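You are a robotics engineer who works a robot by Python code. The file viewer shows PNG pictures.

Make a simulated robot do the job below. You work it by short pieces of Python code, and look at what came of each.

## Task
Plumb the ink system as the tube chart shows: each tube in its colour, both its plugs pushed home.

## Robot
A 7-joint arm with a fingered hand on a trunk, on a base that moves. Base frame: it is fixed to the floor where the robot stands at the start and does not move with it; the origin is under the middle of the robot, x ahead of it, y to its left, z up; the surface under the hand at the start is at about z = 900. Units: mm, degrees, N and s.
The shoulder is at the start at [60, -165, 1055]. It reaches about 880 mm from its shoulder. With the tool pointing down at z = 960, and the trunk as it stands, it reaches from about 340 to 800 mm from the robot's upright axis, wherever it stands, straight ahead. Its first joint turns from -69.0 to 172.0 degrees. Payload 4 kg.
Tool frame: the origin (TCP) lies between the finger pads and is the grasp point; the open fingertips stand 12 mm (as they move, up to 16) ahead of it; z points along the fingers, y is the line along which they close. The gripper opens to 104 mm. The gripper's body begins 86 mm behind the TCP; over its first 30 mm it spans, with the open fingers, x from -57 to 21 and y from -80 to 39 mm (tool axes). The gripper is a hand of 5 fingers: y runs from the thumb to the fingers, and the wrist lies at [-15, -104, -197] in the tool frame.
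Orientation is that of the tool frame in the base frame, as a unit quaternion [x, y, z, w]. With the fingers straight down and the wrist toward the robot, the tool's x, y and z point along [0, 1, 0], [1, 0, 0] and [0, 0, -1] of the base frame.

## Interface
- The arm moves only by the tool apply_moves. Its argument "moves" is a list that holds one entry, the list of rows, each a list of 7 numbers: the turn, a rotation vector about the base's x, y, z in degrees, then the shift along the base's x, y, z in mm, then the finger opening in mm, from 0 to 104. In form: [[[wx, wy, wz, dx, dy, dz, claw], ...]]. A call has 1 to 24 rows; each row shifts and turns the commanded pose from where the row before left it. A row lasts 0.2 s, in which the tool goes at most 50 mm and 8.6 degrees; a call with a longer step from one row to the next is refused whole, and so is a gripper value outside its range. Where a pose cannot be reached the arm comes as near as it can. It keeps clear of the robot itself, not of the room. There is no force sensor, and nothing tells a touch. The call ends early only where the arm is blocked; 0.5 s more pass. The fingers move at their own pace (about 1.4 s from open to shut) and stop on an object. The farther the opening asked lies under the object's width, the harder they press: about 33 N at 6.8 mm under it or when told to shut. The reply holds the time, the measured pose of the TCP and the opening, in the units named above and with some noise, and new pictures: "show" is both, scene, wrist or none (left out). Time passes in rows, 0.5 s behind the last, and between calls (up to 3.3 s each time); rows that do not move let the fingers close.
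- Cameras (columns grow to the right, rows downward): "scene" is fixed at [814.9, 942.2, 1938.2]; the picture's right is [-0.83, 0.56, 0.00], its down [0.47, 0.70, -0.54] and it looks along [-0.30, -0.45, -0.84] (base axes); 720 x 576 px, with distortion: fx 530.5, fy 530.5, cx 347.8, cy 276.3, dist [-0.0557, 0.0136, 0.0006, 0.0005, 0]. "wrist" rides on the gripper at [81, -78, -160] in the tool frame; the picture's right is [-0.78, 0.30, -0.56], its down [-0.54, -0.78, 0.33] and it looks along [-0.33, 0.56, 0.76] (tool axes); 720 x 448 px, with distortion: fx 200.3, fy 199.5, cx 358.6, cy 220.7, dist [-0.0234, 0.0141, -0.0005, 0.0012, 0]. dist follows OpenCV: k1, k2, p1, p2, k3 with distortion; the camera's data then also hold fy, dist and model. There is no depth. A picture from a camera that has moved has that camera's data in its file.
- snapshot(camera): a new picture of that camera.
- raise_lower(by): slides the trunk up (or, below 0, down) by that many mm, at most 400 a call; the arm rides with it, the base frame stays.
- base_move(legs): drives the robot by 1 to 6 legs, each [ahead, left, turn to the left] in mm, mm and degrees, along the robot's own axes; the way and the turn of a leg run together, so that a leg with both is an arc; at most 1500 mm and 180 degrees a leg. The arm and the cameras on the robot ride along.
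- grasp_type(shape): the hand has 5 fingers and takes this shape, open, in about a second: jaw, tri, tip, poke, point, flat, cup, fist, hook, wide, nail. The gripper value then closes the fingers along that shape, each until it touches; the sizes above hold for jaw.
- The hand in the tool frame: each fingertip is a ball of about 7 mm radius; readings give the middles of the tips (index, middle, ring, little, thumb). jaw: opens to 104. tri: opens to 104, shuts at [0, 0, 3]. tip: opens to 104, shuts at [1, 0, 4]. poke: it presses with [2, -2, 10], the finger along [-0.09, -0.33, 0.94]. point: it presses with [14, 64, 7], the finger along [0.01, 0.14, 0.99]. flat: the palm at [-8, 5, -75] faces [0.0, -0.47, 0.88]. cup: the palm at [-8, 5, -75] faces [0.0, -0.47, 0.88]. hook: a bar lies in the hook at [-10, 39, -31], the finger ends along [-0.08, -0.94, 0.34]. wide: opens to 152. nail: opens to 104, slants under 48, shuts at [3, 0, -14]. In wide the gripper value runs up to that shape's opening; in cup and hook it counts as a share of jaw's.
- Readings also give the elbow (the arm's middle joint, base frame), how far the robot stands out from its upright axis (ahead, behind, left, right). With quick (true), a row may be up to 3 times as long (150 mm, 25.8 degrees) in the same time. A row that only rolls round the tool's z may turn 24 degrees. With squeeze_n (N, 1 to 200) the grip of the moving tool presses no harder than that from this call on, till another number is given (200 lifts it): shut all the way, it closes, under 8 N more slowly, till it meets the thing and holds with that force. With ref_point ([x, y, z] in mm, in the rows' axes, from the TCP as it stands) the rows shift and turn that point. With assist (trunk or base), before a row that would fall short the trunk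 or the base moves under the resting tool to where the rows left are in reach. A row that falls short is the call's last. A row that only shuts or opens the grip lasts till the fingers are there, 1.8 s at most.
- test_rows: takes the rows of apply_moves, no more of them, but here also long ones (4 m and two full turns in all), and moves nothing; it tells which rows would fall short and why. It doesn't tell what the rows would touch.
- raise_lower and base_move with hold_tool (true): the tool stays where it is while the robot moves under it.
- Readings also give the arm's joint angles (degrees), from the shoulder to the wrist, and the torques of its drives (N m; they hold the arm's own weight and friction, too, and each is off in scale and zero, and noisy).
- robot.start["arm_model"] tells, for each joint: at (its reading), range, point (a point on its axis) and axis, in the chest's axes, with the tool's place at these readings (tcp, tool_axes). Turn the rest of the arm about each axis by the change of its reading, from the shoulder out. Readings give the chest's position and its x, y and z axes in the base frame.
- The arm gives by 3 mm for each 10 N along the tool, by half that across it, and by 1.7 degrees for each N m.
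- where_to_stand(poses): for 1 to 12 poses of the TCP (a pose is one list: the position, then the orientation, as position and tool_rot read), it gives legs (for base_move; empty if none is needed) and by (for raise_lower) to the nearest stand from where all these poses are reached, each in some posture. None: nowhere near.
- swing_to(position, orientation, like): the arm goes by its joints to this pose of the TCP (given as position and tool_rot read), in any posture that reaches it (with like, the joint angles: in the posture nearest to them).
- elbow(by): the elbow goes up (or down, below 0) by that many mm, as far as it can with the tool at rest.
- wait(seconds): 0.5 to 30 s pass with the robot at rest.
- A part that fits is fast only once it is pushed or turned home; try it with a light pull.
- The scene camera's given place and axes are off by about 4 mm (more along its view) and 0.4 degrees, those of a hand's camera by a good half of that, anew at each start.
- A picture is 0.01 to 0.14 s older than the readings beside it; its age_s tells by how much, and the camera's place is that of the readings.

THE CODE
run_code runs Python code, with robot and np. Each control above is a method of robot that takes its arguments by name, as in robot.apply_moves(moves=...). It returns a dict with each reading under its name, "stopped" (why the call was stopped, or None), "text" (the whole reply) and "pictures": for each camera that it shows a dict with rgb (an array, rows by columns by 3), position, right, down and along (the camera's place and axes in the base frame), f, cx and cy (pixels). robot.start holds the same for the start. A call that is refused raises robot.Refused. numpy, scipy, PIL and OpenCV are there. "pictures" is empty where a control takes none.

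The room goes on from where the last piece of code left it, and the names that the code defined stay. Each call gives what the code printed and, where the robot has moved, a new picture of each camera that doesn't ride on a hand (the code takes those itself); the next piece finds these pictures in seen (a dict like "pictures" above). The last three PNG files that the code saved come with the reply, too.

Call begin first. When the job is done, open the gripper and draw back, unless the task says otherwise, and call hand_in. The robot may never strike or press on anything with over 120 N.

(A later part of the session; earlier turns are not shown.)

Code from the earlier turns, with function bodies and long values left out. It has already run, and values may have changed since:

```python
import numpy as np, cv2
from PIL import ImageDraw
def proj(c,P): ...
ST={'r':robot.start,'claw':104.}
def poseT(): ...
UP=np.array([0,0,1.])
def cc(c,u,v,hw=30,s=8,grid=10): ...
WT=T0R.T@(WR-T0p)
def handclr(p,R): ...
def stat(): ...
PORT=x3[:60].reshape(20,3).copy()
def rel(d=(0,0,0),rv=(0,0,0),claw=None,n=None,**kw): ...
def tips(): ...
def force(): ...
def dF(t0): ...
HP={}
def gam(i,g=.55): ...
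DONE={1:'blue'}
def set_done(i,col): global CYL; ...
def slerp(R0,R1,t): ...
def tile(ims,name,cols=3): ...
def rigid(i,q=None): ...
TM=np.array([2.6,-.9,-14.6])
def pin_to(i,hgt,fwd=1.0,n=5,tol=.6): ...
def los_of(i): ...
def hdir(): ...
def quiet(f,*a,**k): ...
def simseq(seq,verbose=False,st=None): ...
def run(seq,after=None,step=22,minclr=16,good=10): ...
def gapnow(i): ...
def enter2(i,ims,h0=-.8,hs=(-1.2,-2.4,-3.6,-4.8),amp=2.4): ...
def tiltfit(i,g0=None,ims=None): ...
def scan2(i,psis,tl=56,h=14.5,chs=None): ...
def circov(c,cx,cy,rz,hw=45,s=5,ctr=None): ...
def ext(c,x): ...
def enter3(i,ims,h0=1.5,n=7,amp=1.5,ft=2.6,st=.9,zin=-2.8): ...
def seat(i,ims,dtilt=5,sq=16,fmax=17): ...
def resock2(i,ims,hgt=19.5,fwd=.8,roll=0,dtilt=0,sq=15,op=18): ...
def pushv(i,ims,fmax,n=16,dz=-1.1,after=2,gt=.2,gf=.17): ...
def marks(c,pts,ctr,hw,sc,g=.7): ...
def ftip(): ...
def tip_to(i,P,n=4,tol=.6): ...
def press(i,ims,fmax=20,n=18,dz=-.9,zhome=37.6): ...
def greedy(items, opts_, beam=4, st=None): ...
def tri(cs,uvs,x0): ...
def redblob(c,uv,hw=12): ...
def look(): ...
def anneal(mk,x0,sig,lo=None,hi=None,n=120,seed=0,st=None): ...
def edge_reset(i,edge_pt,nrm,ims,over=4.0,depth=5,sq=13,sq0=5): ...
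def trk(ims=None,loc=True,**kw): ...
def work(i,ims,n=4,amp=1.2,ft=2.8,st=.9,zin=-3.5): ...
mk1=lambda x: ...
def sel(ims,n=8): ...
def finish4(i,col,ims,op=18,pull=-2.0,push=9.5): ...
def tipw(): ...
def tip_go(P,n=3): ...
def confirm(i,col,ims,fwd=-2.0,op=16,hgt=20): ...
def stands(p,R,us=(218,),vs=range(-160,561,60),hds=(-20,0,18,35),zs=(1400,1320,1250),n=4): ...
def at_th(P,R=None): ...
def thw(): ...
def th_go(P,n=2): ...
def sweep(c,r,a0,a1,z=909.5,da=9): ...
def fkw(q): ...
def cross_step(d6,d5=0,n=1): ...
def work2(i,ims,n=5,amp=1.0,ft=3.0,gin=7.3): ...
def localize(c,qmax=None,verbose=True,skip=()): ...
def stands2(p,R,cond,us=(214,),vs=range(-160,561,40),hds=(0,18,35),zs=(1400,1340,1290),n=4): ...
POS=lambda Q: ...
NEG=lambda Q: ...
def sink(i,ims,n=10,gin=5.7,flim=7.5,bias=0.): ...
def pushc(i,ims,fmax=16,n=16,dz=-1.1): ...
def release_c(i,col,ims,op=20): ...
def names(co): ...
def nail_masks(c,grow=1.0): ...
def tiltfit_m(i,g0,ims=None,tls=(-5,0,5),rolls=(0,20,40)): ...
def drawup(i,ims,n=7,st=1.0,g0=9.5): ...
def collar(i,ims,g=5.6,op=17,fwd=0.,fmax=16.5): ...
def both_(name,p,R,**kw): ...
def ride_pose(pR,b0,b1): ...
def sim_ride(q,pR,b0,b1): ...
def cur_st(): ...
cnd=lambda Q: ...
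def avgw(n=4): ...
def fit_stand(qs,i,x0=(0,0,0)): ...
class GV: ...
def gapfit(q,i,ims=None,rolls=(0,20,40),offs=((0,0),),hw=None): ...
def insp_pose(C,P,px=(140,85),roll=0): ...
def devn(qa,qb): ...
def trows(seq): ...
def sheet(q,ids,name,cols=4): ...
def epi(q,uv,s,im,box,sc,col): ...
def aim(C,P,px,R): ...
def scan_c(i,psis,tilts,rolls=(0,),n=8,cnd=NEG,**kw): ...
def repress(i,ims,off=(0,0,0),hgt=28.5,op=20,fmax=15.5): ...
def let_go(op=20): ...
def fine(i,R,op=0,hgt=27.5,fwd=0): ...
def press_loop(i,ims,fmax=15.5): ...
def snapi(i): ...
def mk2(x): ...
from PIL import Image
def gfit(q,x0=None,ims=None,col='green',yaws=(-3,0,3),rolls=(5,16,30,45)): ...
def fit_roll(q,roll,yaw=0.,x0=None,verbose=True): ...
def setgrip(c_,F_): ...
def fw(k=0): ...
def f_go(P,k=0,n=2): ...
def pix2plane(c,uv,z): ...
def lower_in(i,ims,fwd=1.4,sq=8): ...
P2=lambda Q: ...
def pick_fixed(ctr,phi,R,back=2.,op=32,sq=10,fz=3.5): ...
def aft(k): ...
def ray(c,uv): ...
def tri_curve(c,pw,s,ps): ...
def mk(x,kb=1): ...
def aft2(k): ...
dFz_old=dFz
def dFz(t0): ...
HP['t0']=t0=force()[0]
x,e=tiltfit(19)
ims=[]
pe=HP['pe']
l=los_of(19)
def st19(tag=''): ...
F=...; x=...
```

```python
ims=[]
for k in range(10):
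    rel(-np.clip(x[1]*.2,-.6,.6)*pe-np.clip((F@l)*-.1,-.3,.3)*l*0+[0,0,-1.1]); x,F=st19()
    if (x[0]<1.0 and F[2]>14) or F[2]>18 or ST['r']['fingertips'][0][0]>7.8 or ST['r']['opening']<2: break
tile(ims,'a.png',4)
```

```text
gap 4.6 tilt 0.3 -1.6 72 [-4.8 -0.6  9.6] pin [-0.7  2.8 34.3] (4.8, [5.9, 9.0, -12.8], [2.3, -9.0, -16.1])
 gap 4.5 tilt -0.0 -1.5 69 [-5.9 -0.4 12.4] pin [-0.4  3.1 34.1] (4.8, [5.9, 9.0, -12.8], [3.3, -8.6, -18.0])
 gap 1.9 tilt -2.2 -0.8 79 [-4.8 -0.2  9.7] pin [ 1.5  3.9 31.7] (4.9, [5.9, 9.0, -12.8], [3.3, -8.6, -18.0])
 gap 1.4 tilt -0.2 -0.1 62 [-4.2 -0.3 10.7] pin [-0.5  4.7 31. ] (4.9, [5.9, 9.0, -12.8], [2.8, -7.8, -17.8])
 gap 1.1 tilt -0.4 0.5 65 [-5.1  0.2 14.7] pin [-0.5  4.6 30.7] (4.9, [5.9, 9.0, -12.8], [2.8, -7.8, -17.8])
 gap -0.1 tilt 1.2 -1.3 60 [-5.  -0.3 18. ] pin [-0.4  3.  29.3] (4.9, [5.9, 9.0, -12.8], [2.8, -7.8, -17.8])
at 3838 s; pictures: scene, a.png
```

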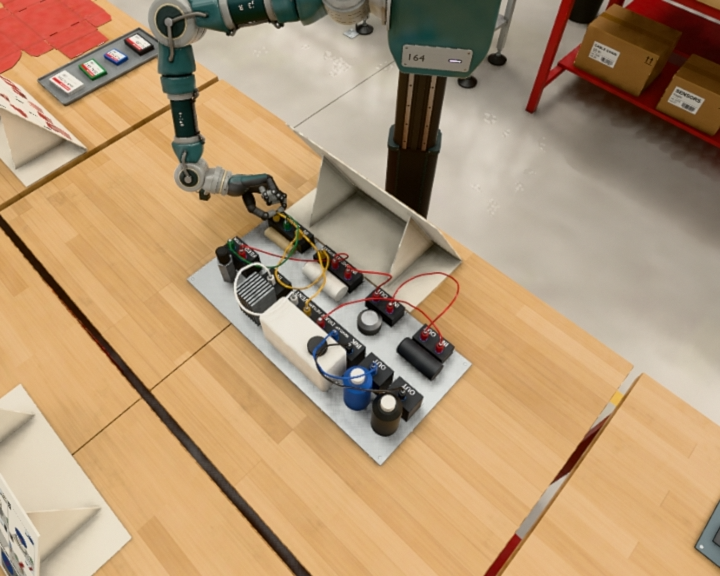

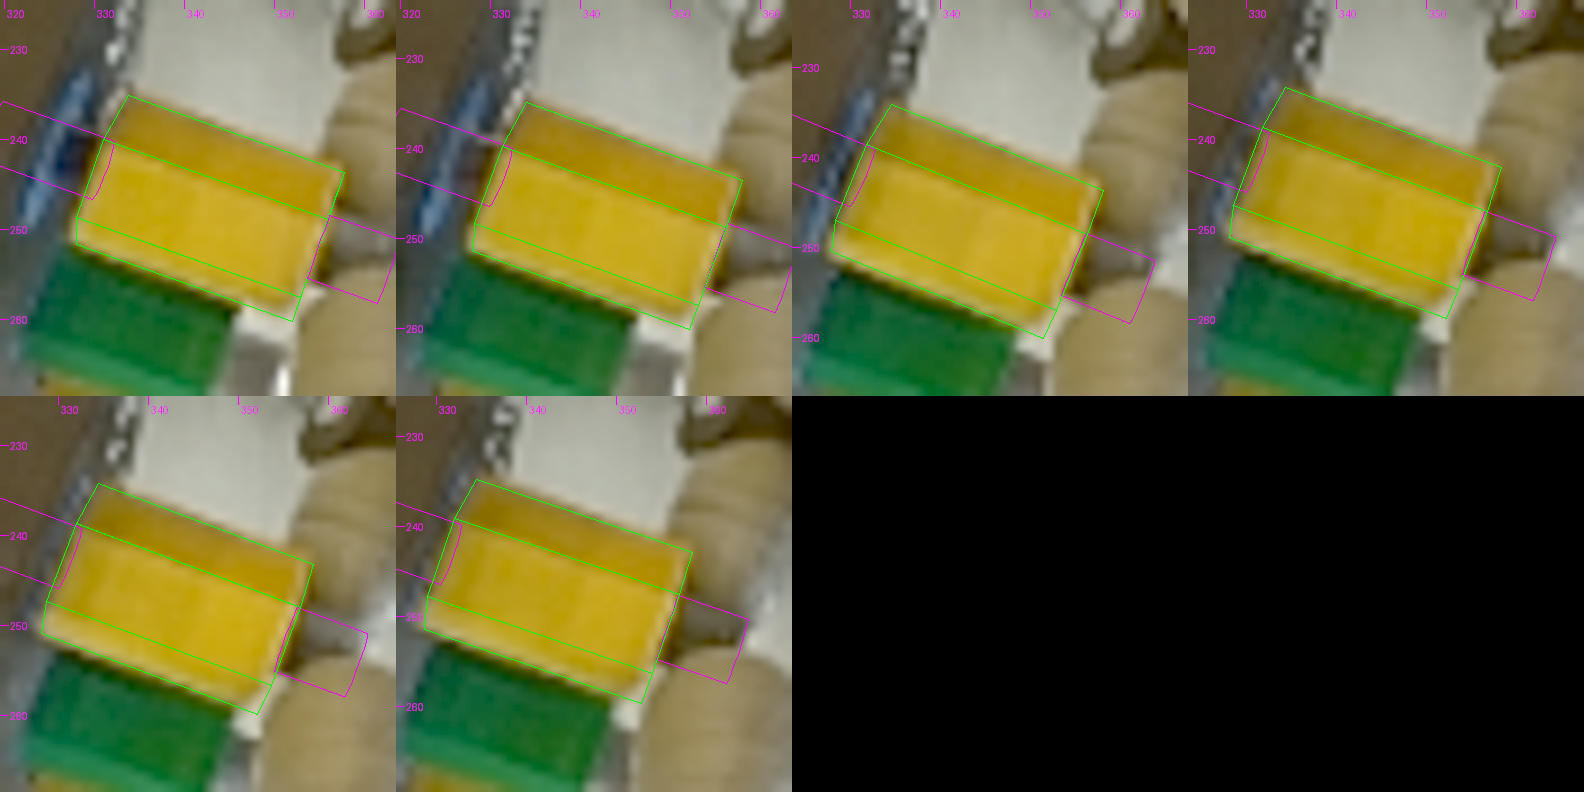

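```python
ims=[]
for k in range(6):
    f=dFz(t0)
    if f<7: break
    rel([0,0,1.6]); print(round(dFz(t0),1),end=' ')
rel(claw=17,n=2); rel([0,0,2]); set_done(19,'yellow'); h=hdir(); rel(-h*12); rel(-h*14+[0,0,6]); qa=avgw(8)
dFz=dFz_old
sheet(qa,[19,18,17,9,8],'a.png',5); Image.fromarray(qa['rgb']).resize((1440,896),Image.LANCZOS).save('b.png'); stat(); print(DONE)
```

```text
14.0 8.6 5.4 t 3842.4 tcp [528.24  47.97 975.2 ] q [  46.   84. -110.   86.   -9.   72.  -46.] elb [ 496. -197. 1360.] open 18.1 clr [60. 16.] chest [ 136.  154. 1403.]
{1: 'blue', 3: 'blue', 0: 'black', 2: 'black', 10: 'red', 4: 'red', 11: 'red', 12: 'red', 13: 'red', 14: 'red', 5: 'yellow', 6: 'white', 7: 'white', 8: 'red', 15: 'red', 16: 'yellow', 17: 'yellow', 9: 'green', 18: 'green', 19: 'yellow'}
at 3842 s; pictures: scene, a.png, b.png
```

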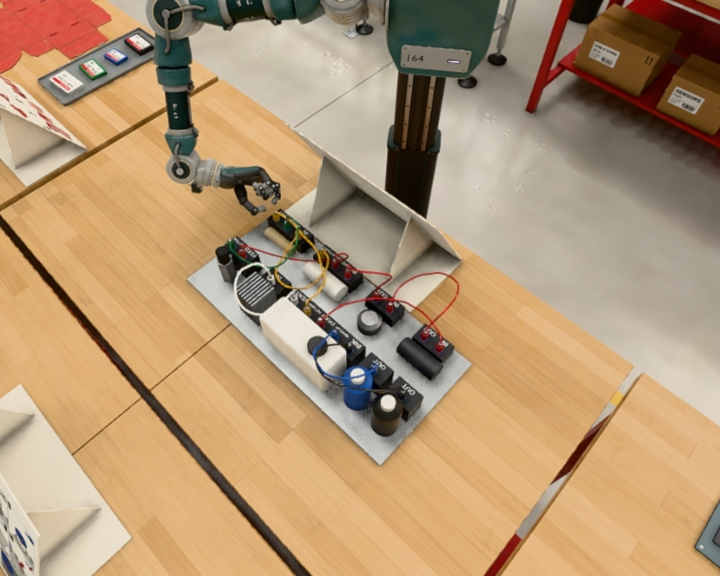

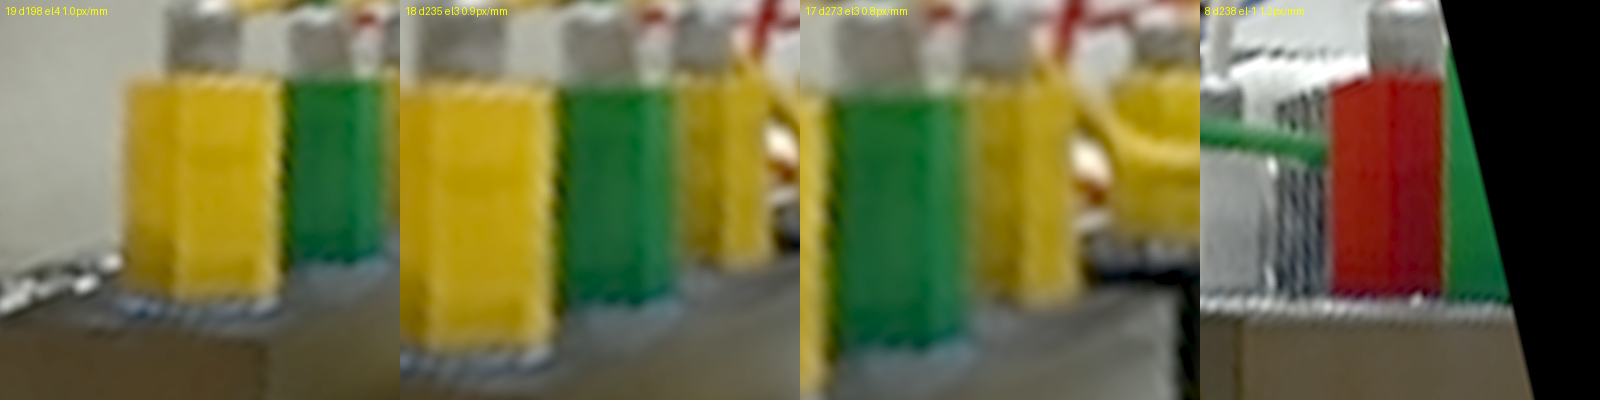

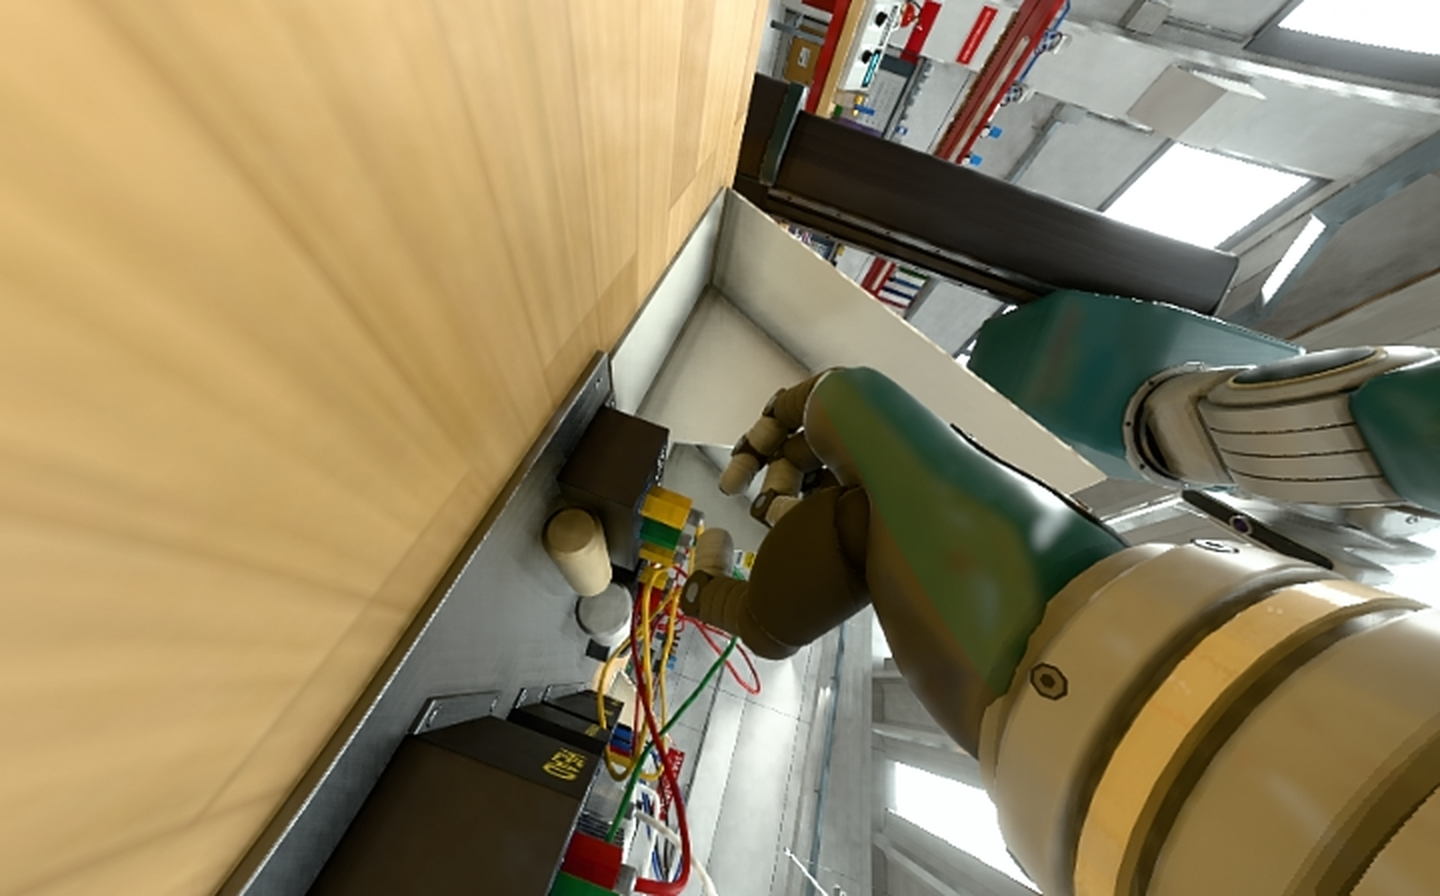

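```python
rel(-h*30+[0,0,35])
def cam_pose(C,P,px=(125,150)):
    return insp_pose(C,P,px)
for C,P in (((600,-110,975),PORT[18]),((600,-110,990),PORT[18]),((600,-120,1000),PORT[8]),((590,-90,1000),PORT[8])):
    for px in ((140,85),(110,135),(100,220)):
        p,R=insp_pose(C,P,px); a,b=handclr(p,R); R0=poseT()[1]
        sq=[(0.5*(poseT()[0]+p)+[0,0,15],slerp(R0,R,.5)),(p,R)]
        sc,st=simseq(sq); print(C,px,p.round(),'z',R[:,2].round(2),'hand',a.min().round(),b.min().round(),'score',round(sc,1),st[0].round())
```

```text
(600, -110, 975) (140, 85) [ 588.   17. 1115.] z [0.29 0.91 0.3 ] hand 42.0 98.0 score 3.1 [-13.  77. -44.  70.  16. 113. -53.]
(600, -110, 975) (110, 135) [ 590.   22. 1111.] z [0.19 0.96 0.22] hand 42.0 102.0 score -98.8 [-30.  55.   9.  69. -10. 112. -14.]
(600, -110, 975) (100, 220) [ 588.   31. 1102.] z [0.01 0.99 0.12] hand 43.0 110.0 score -98.9 [  2.  88. -70.  67.  17. 112. -38.]
(600, -110, 990) (140, 85) [ 585.   26. 1122.] z [0.29 0.92 0.25] hand 59.0 90.0 score 5.6 [  42.   83. -112.   75.   24.  111.  -64.]
(600, -110, 990) (110, 135) [ 587.   30. 1118.] z [0.19 0.97 0.17] hand 59.0 94.0 score 4.2 [ -0.  80. -57.  71.  15. 113. -42.]
(600, -110, 990) (100, 220) [ 586.   39. 1107.] z [0.   1.   0.05] hand 59.0 102.0 score -98.8 [-29.  65.  -0.  67.  -6. 113.  -4.]
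(600, -120, 1000) (140, 85) [ 665.  -10. 1141.] z [0.77 0.57 0.3 ] hand 67.0 149.0 score 13.2 [  41.   87. -117.   83.   55.  105.  -74.]
(600, -120, 1000) (110, 135) [ 669.   -7. 1136.] z [0.71 0.67 0.22] hand 67.0 156.0 score 9.3 [  40.   85. -114.   77.   53.  108.  -59.]
(600, -120, 1000) (100, 220) [ 672.    1. 1127.] z [0.58 0.8  0.12] hand 68.0 168.0 score 3.4 [  39.   81. -111.   69.   50.  113.  -38.]
(590, -90, 1000) (140, 85) [ 665.   16. 1138.] z [0.82 0.5  0.29] hand 68.0 134.0 score 21.4 [  43.   88. -117.   90.   58.   99.  -80.]
(590, -90, 1000) (110, 135) [ 669.   19. 1134.] z [0.77 0.6  0.21] hand 68.0 146.0 score 18.0 [  41.   86. -114.   85.   55.  101.  -65.]
(590, -90, 1000) (100, 220) [ 674.   27. 1124.] z [0.65 0.75 0.1 ] hand 68.0 159.0 score 12.7 [  40.   83. -111.   77.   52.  106.  -43.]
at 3844 s; pictures: scene
```

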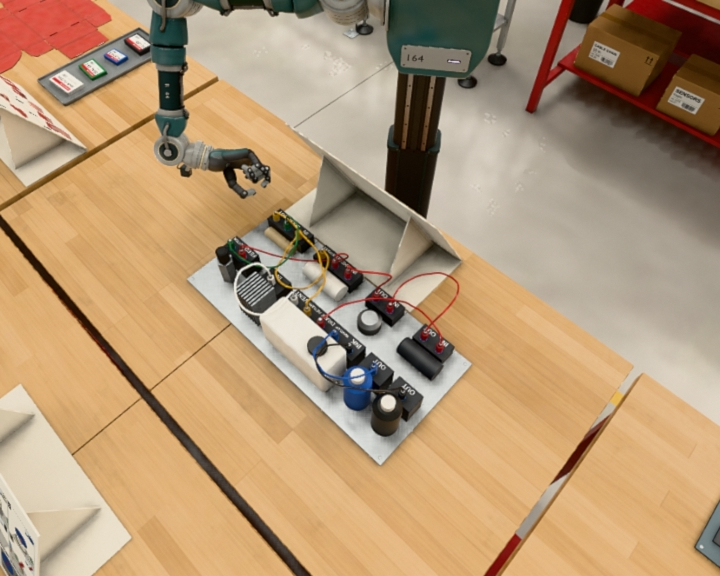

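```python
b=('b',130,-120,35,1350); sc,stb=simseq([b],True)
views={'near':((590,-45,975),PORT[18]),'near2':((580,-30,972),PORT[18]),'far':((600,-35,995),PORT[8]),'far2':((590,0,1000),PORT[8]),'far3':((590,20,1005),PORT[7])}
for n,(C,P) in views.items():
    for px in ((140,85),(110,135)):
        p,R=insp_pose(C,P,px); a,b_=handclr(p,R); R0=poseT()[1]
        sq=[(0.5*(poseT()[0]+p)+[0,-30,25],slerp(R0,R,.5)),(p,R)]
        sc,st=simseq(sq,st=stb); print(n,C,px,p.round(),'wrist',(p+R@WT).round(),'hand',a.min().round(),b_.min().round(),'score',round(sc,1),st[0].round())
```

```text
('b', 130, -120, 35, 1350) q[ 61.  70. -99. 105. -19.  48. -10.] clr 94 fing 0 marg 38 j6 48 err 0.0 score 23.4
near (590, -45, 975) (140, 85) [ 565.   89. 1107.] wrist [ 625. -118. 1047.] hand 44.0 79.0 score 23.7 [ 44.  60. -83.  95.  20.  63. -50.]
near (590, -45, 975) (110, 135) [ 566.   93. 1103.] wrist [ 647. -107. 1043.] hand 44.0 82.0 score 23.7 [ 47.  57. -86.  89.  18.  69. -35.]
near2 (580, -30, 972) (140, 85) [ 558.  105. 1103.] wrist [ 614. -103. 1044.] hand 41.0 74.0 score 23.7 [ 43.  58. -82.  96.  20.  59. -52.]
near2 (580, -30, 972) (110, 135) [ 559.  109. 1099.] wrist [ 635.  -93. 1041.] hand 41.0 77.0 score 23.7 [ 46.  55. -85.  90.  19.  65. -37.]
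far (600, -35, 995) (140, 85) [ 684.   69. 1130.] wrist [ 567. -110. 1065.] hand 63.0 138.0 score 23.8 [  27.   60.  -65.  107.   74.   44. -109.]
far (600, -35, 995) (110, 135) [ 688.   71. 1125.] wrist [ 589. -119. 1062.] hand 63.0 150.0 score 23.8 [ 31.  61. -68. 103.  66.  46. -88.]
far2 (590, 0, 1000) (140, 85) [ 698.   94. 1124.] wrist [ 547.  -63. 1077.] hand 53.0 110.0 score 23.6 [  19.   49.  -50.  108.   92.   35. -137.]
far2 (590, 0, 1000) (110, 135) [ 703.   95. 1120.] wrist [ 567.  -76. 1073.] hand 53.0 133.0 score 23.7 [  23.   53.  -55.  106.   84.   37. -113.]
far3 (590, 20, 1005) (140, 85) [ 670.  128. 1139.] wrist [ 561.  -57. 1076.] hand 48.0 117.0 score 23.6 [  21.   48.  -51.  106.   67.   31. -110.]
far3 (590, 20, 1005) (110, 135) [ 674.  131. 1135.] wrist [ 583.  -64. 1072.] hand 48.0 134.0 score 23.6 [ 28.  52. -59. 102.  61.  35. -88.]
at 3844 s; pictures: none, as the robot has not moved
```

```python
print(run([b])); p,R=insp_pose((590,-45,975),PORT[18],(125,110)); R0=poseT()[1]
print(run([(0.5*(poseT()[0]+p)+[0,-30,25],slerp(R0,R,.5)),(p,R)])); rel(n=2); qa=avgw(10)
sheet(qa,[19,18,17,16],'a.png',4); Image.fromarray(qa['rgb']).resize((1440,896),Image.LANCZOS).save('b.png')
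```

```text
t 3851.6 tcp [ 528.33   15.51 1011.2 ] q [  68.   70. -108.  105.  -15.   46.  -14.] elb [ 551. -408. 1299.] open 18.1 clr [93. 62.] chest [ 132. -124. 1352.]
True
t 3854.2 tcp [ 567.28   92.27 1105.9 ] q [ 50.  59. -90.  92.  22.  66. -45.] elb [ 552. -361. 1228.] open 18.1 clr [ 53. 104.] chest [ 132. -124. 1352.]
True
at 3855 s; pictures: scene, a.png, b.png
```

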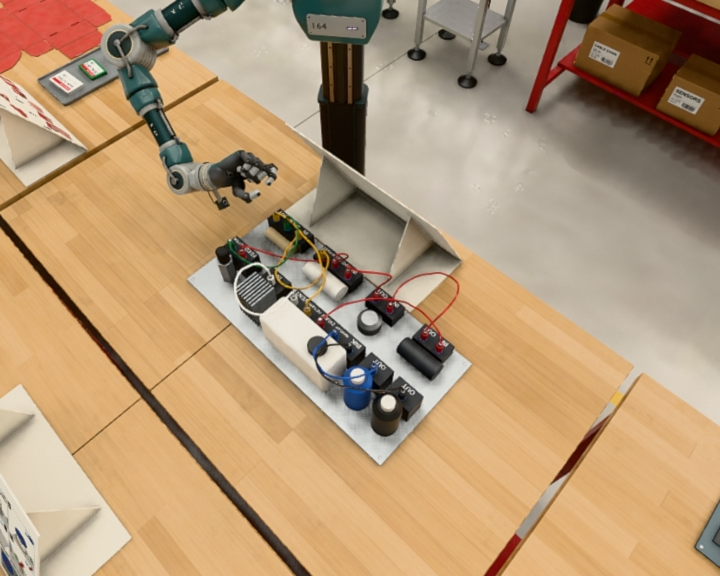

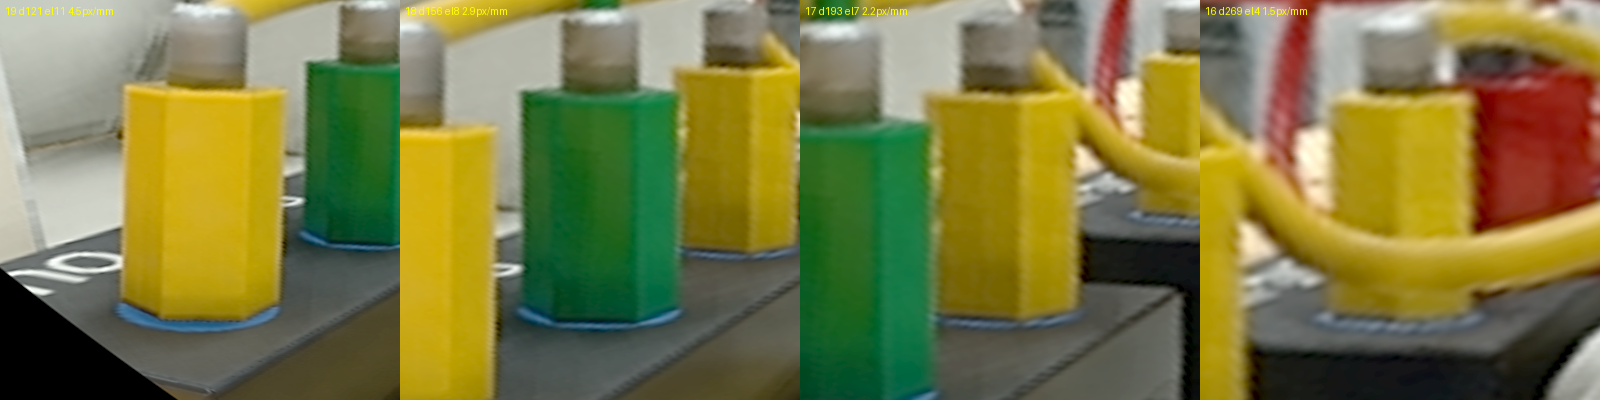

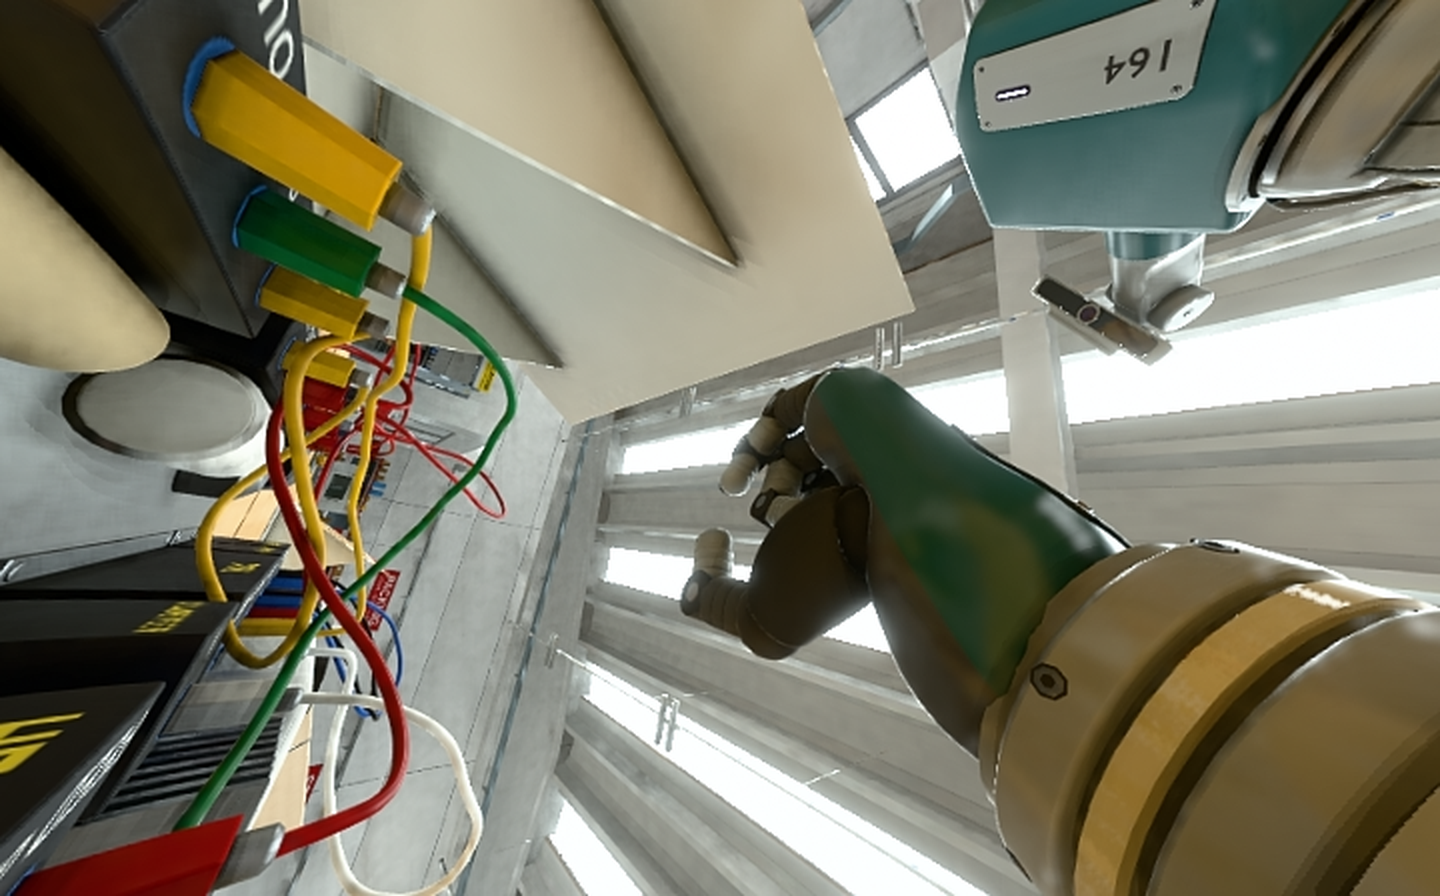

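```python
p,R=insp_pose((585,-35,958),PORT[19]+[0,10,0],(125,110)); a,b_=handclr(p,R); print(a.min(),b_.min()); print(simseq([(p,R)],True)[0])
if a.min()>20:
    print(run([(p,R)])); rel(n=2); qa=avgw(10)
    def zoom(q,i,w=24,hgt=12,S=40):
        d=PORT[i]-q['position']; dist=np.linalg.norm(d); d/=dist; rt=np.cross(d,UP); rt/=np.linalg.norm(rt); up=np.cross(rt,d)
        gx=(np.arange(w*S)-w*S/2)/S; gy=(np.arange(hgt*S)-hgt*S/2)/S; P=PORT[i]+gx[None,:,None]*rt-gy[:,None,None]*up; m=proj(q,P).astype(np.float32)
        im=gam(Image.fromarray(cv2.remap(q['rgb'],m[...,0],m[...,1],cv2.INTER_CUBIC)),.6); dr=ImageDraw.Draw(im); dr.text((5,5),'%d d%d el%.1f'%(i,dist,np.degrees(np.arcsin(-d[2]))),fill=(255,0,255))
        for k in range(hgt): dr.line([(0,k*S),(12,k*S)],fill=(255,0,255))
        return im
    tile([zoom(qa,k) for k in (19,18)],'a.png',2); sheet(qa,[19,18,17],'b.png',4)
```

```text
25.337495918860554 75.96976370496847
   [ 551.   76. 1092.] q[ 49.  55. -91.  86.  21.  76. -43.] clr 33 fing 94 marg 39 j6 76 err 0.0 score 16.2
16.501570416512408
t 3855.6 tcp [ 552.94   89.87 1095.  ] q [ 49.  54. -91.  86.  20.  75. -44.] elb [ 556. -346. 1214.] open 18.1 clr [31. 92.] chest [ 133. -124. 1352.]
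True
at 3856 s; pictures: scene, a.png, b.png
```

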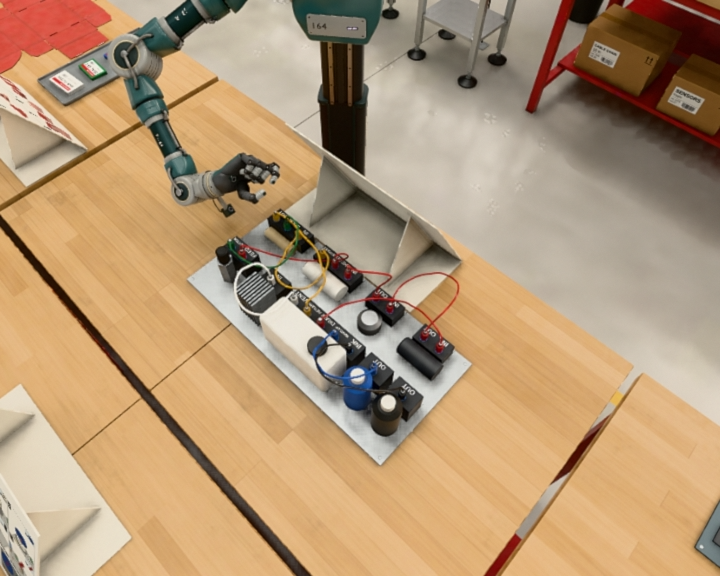

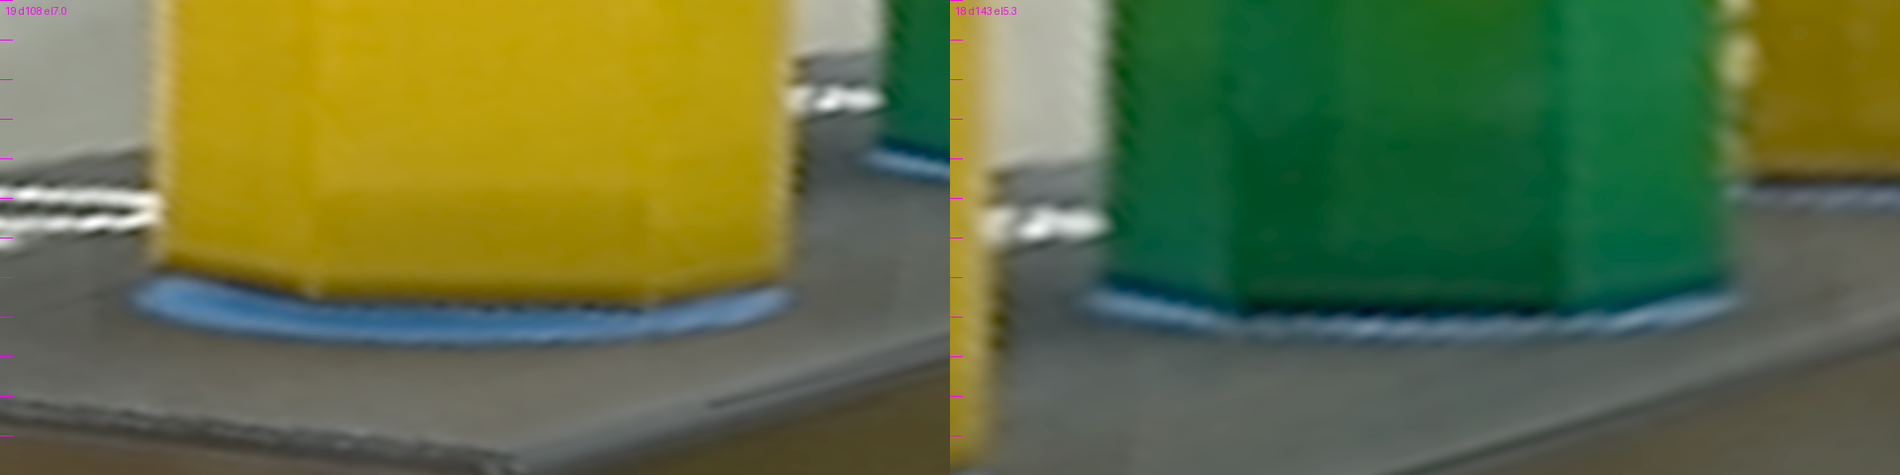

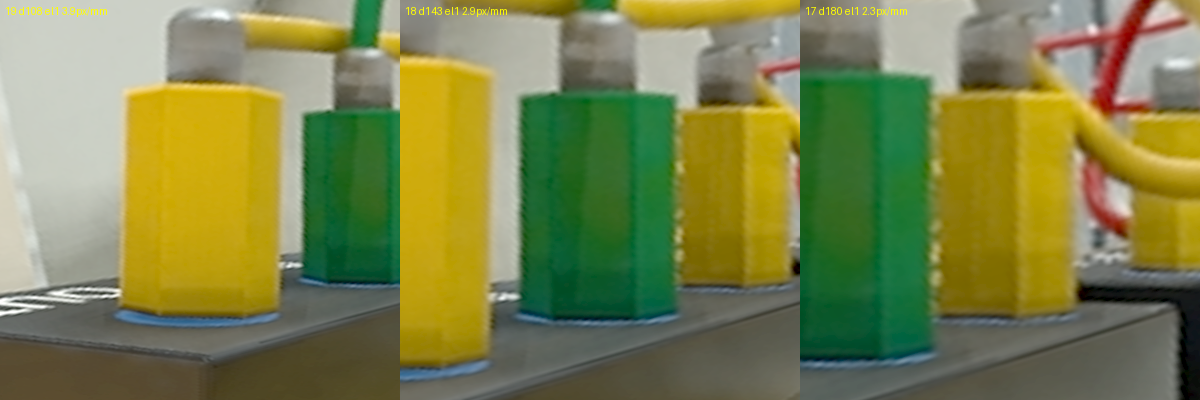

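```python
p,R=insp_pose((600,-30,988),PORT[9]+[0,15,0],(125,110)); a,b_=handclr(p,R); print(a.min(),b_.min()); R0=poseT()[1]
sq=[(0.5*(poseT()[0]+p)+[0,-20,20],slerp(R0,R,.5)),(p,R)]; print(simseq(sq,True)[0])
print(run(sq)); rel(n=2); qa=avgw(10); tile([zoom(qa,k) for k in (9,8)],'a.png',2); sheet(qa,[9,8,7,6],'b.png',4)
```

```text
56.05608987569883 147.62821176828237
   [ 616.   46. 1123.] q[ 40.  66. -82. 101.  43.  57. -66.] clr 38 fing 97 marg 43 j6 57 err 0.0 score 18.6
   [ 683.   59. 1117.] q[  30.   59.  -68.  104.   77.   49. -107.] clr 64 fing 89 marg 40 j6 49 err 0.0 score 23.3
19.011428702565286
t 3860.3 tcp [ 696.04   63.68 1121.9 ] q [  31.   60.  -70.  106.   79.   49. -109.] elb [ 522. -394. 1194.] open 18.1 clr [63. 89.] chest [ 131. -124. 1349.]
True
at 3861 s; pictures: scene, a.png, b.png
```

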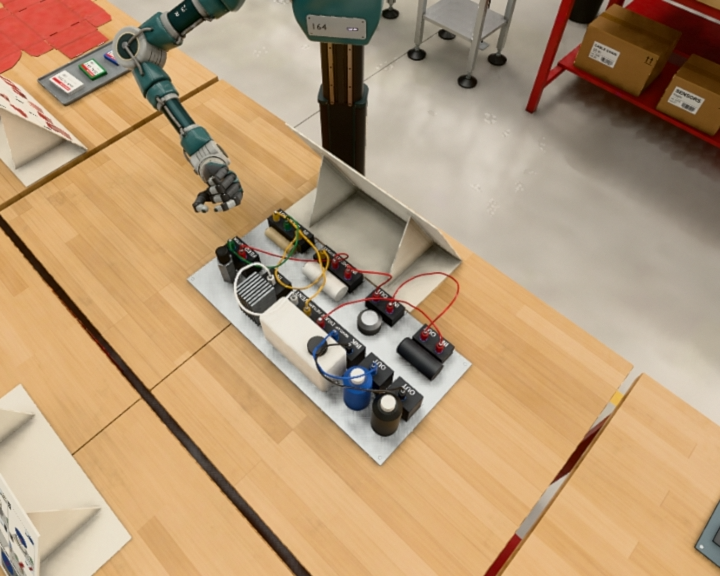

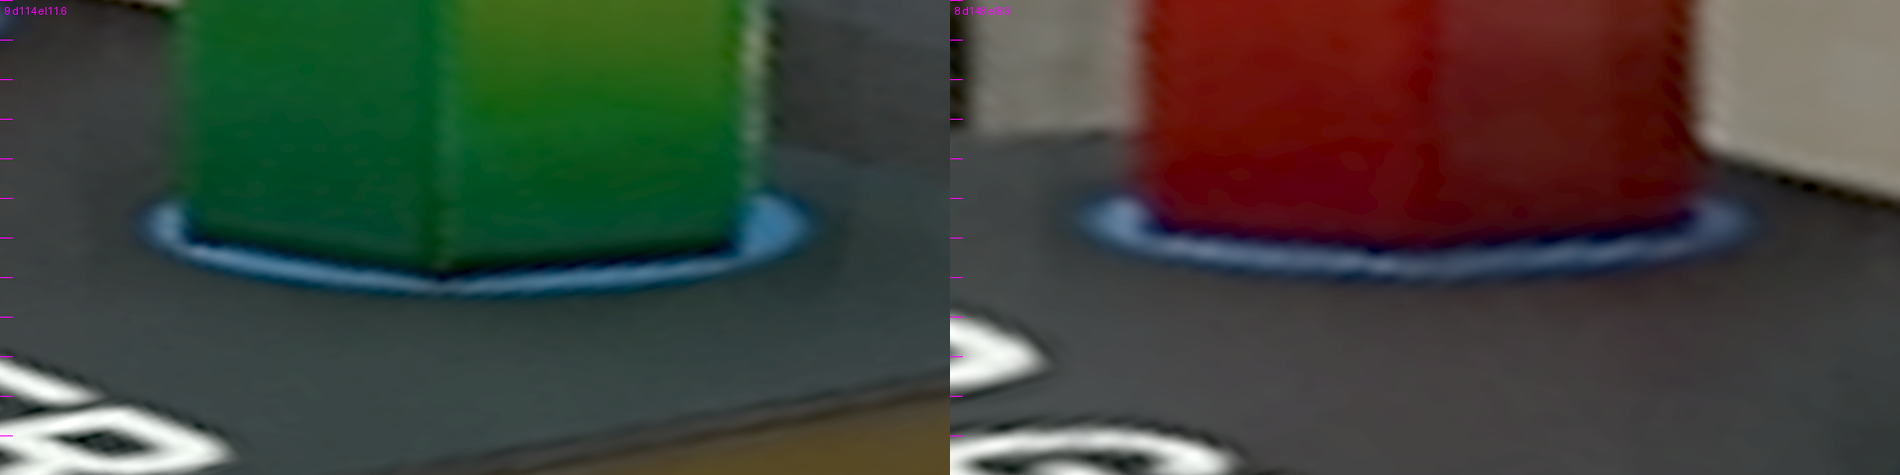

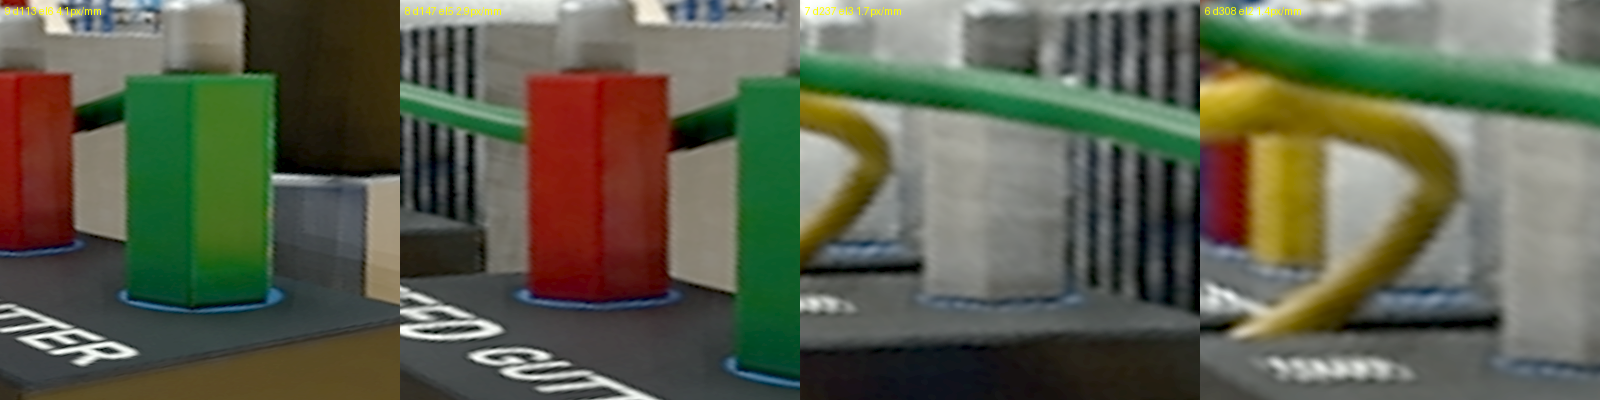

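```python
p,R=insp_pose((592,45,1010),PORT[6],(70,70)); a,b_=handclr(p,R); print(a.min(),b_.min(),p,(p+R@WT)); R0=poseT()[1]
sq=[(0.5*(poseT()[0]+p)+[0,-10,15],slerp(R0,R,.5)),(p,R)]; sc=simseq(sq,True)[0]; print(sc)
if sc>12 and a.min()>25:
    print(run(sq)); rel(n=2); qa=avgw(10); sheet(qa,[7,6,5,4],'a.png',4); Image.fromarray(qa['rgb']).resize((1440,896),Image.LANCZOS).save('b.png')
```

```text
39.370367408261004 118.98338358588228 [ 658.31  144.16 1157.68] [ 574.66  -43.64 1069.65]
   [ 665.   88. 1149.] q[  35.   59.  -71.  106.   74.   47. -104.] clr 68 fing 110 marg 38 j6 47 err 0.0 score 23.3
   [ 647.  137. 1151.] q[ 39.  51. -73. 101.  67.  47. -99.] clr 47 fing 105 marg 40 j6 47 err 0.0 score 22.7
23.165619000598284
t 3863.1 tcp [ 657.94  143.33 1156.5 ] q [  39.   51.  -74.  102.   68.   47. -100.] elb [ 542. -343. 1176.] open 18.1 clr [ 49. 105.] chest [ 131. -123. 1348.]
True
at 3864 s; pictures: scene, a.png, b.png
```

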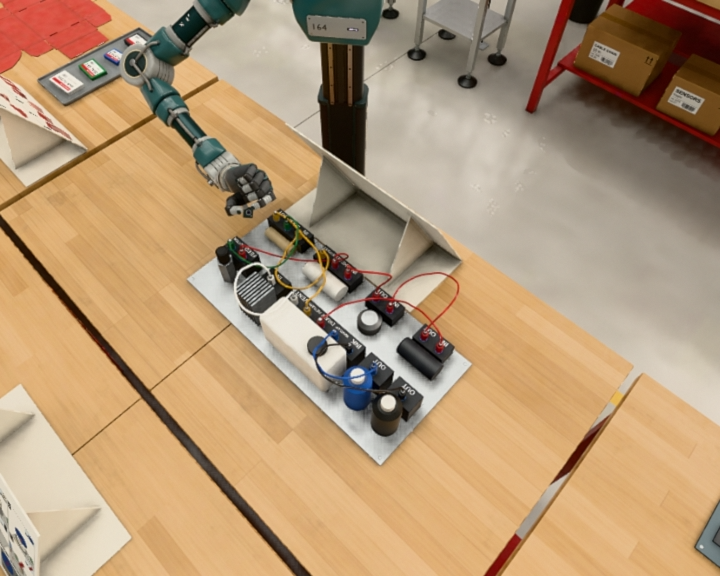

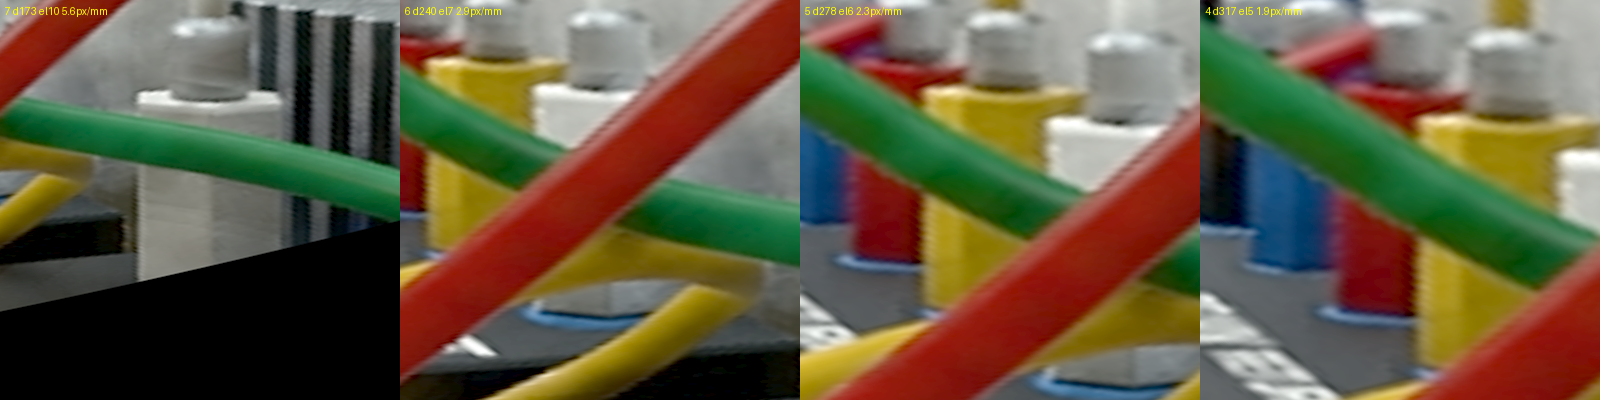

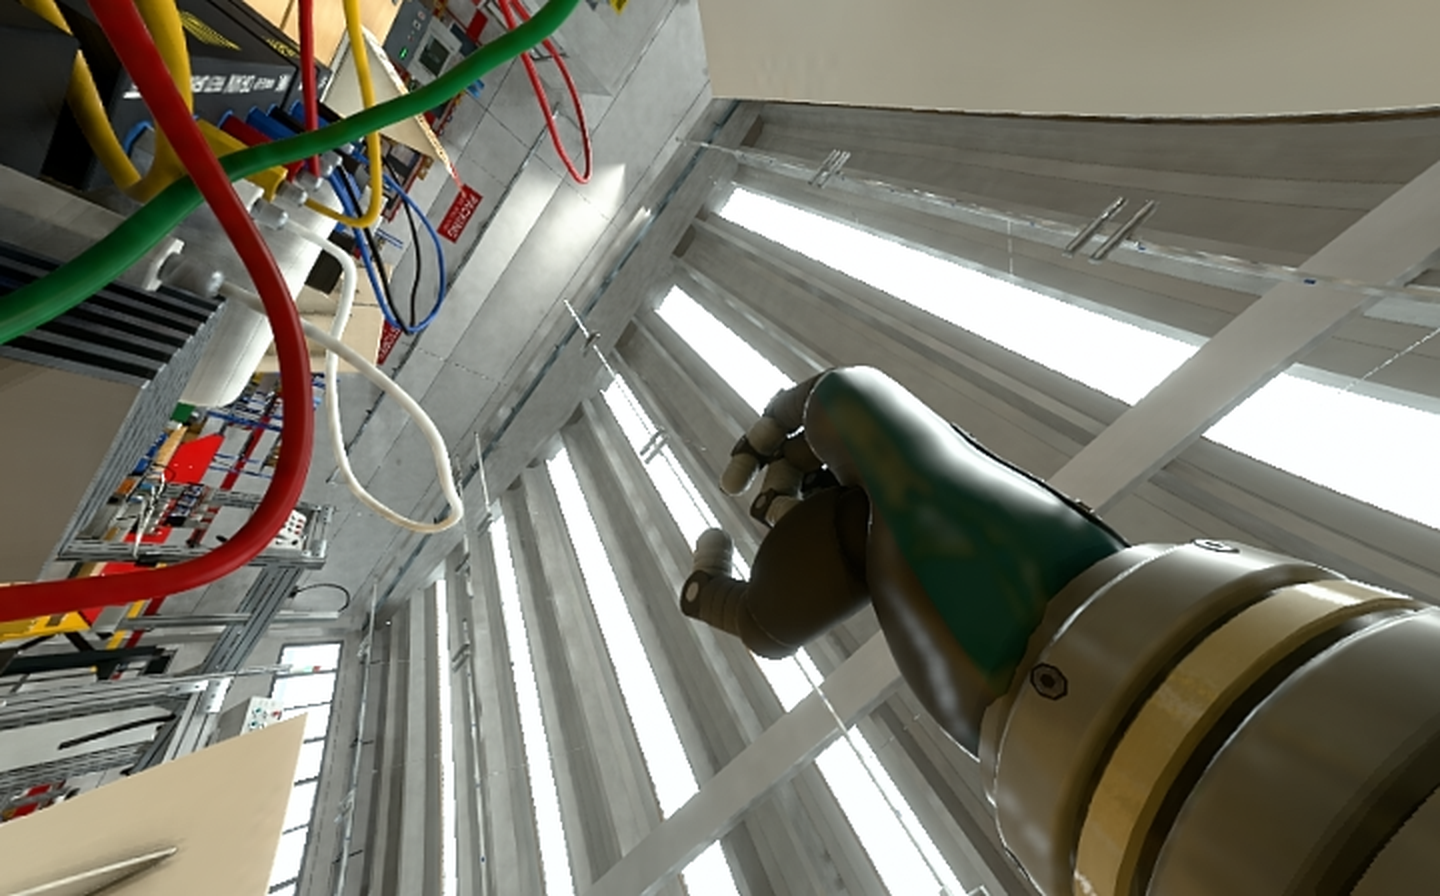

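```python
out=[]; zz=[]
for C in ((578,40,1010),(600,35,998),(585,30,992)):
    p,R=insp_pose(C,PORT[6]+[0,-10,0],(85,85)); a,b_=handclr(p,R); sc=simseq([(p,R)])[0]; print(C,a.min().round(),b_.min().round(),round(sc,1))
    if sc>10 and a.min()>20:
        quiet(run,[(p,R)]); rel(n=2); qa=avgw(10); out+=sheet(qa,[7,6,5,4],None); zz.append(zoom(qa,6,S=25))
tile(out,'a.png',4); tile(zz,'b.png',3)
```

```text
(578, 40, 1010) 36.0 109.0 21.7
(600, 35, 998) 28.0 128.0 17.8
(585, 30, 992) 32.0 115.0 19.6
at 3868 s; pictures: scene, a.png, b.png
```

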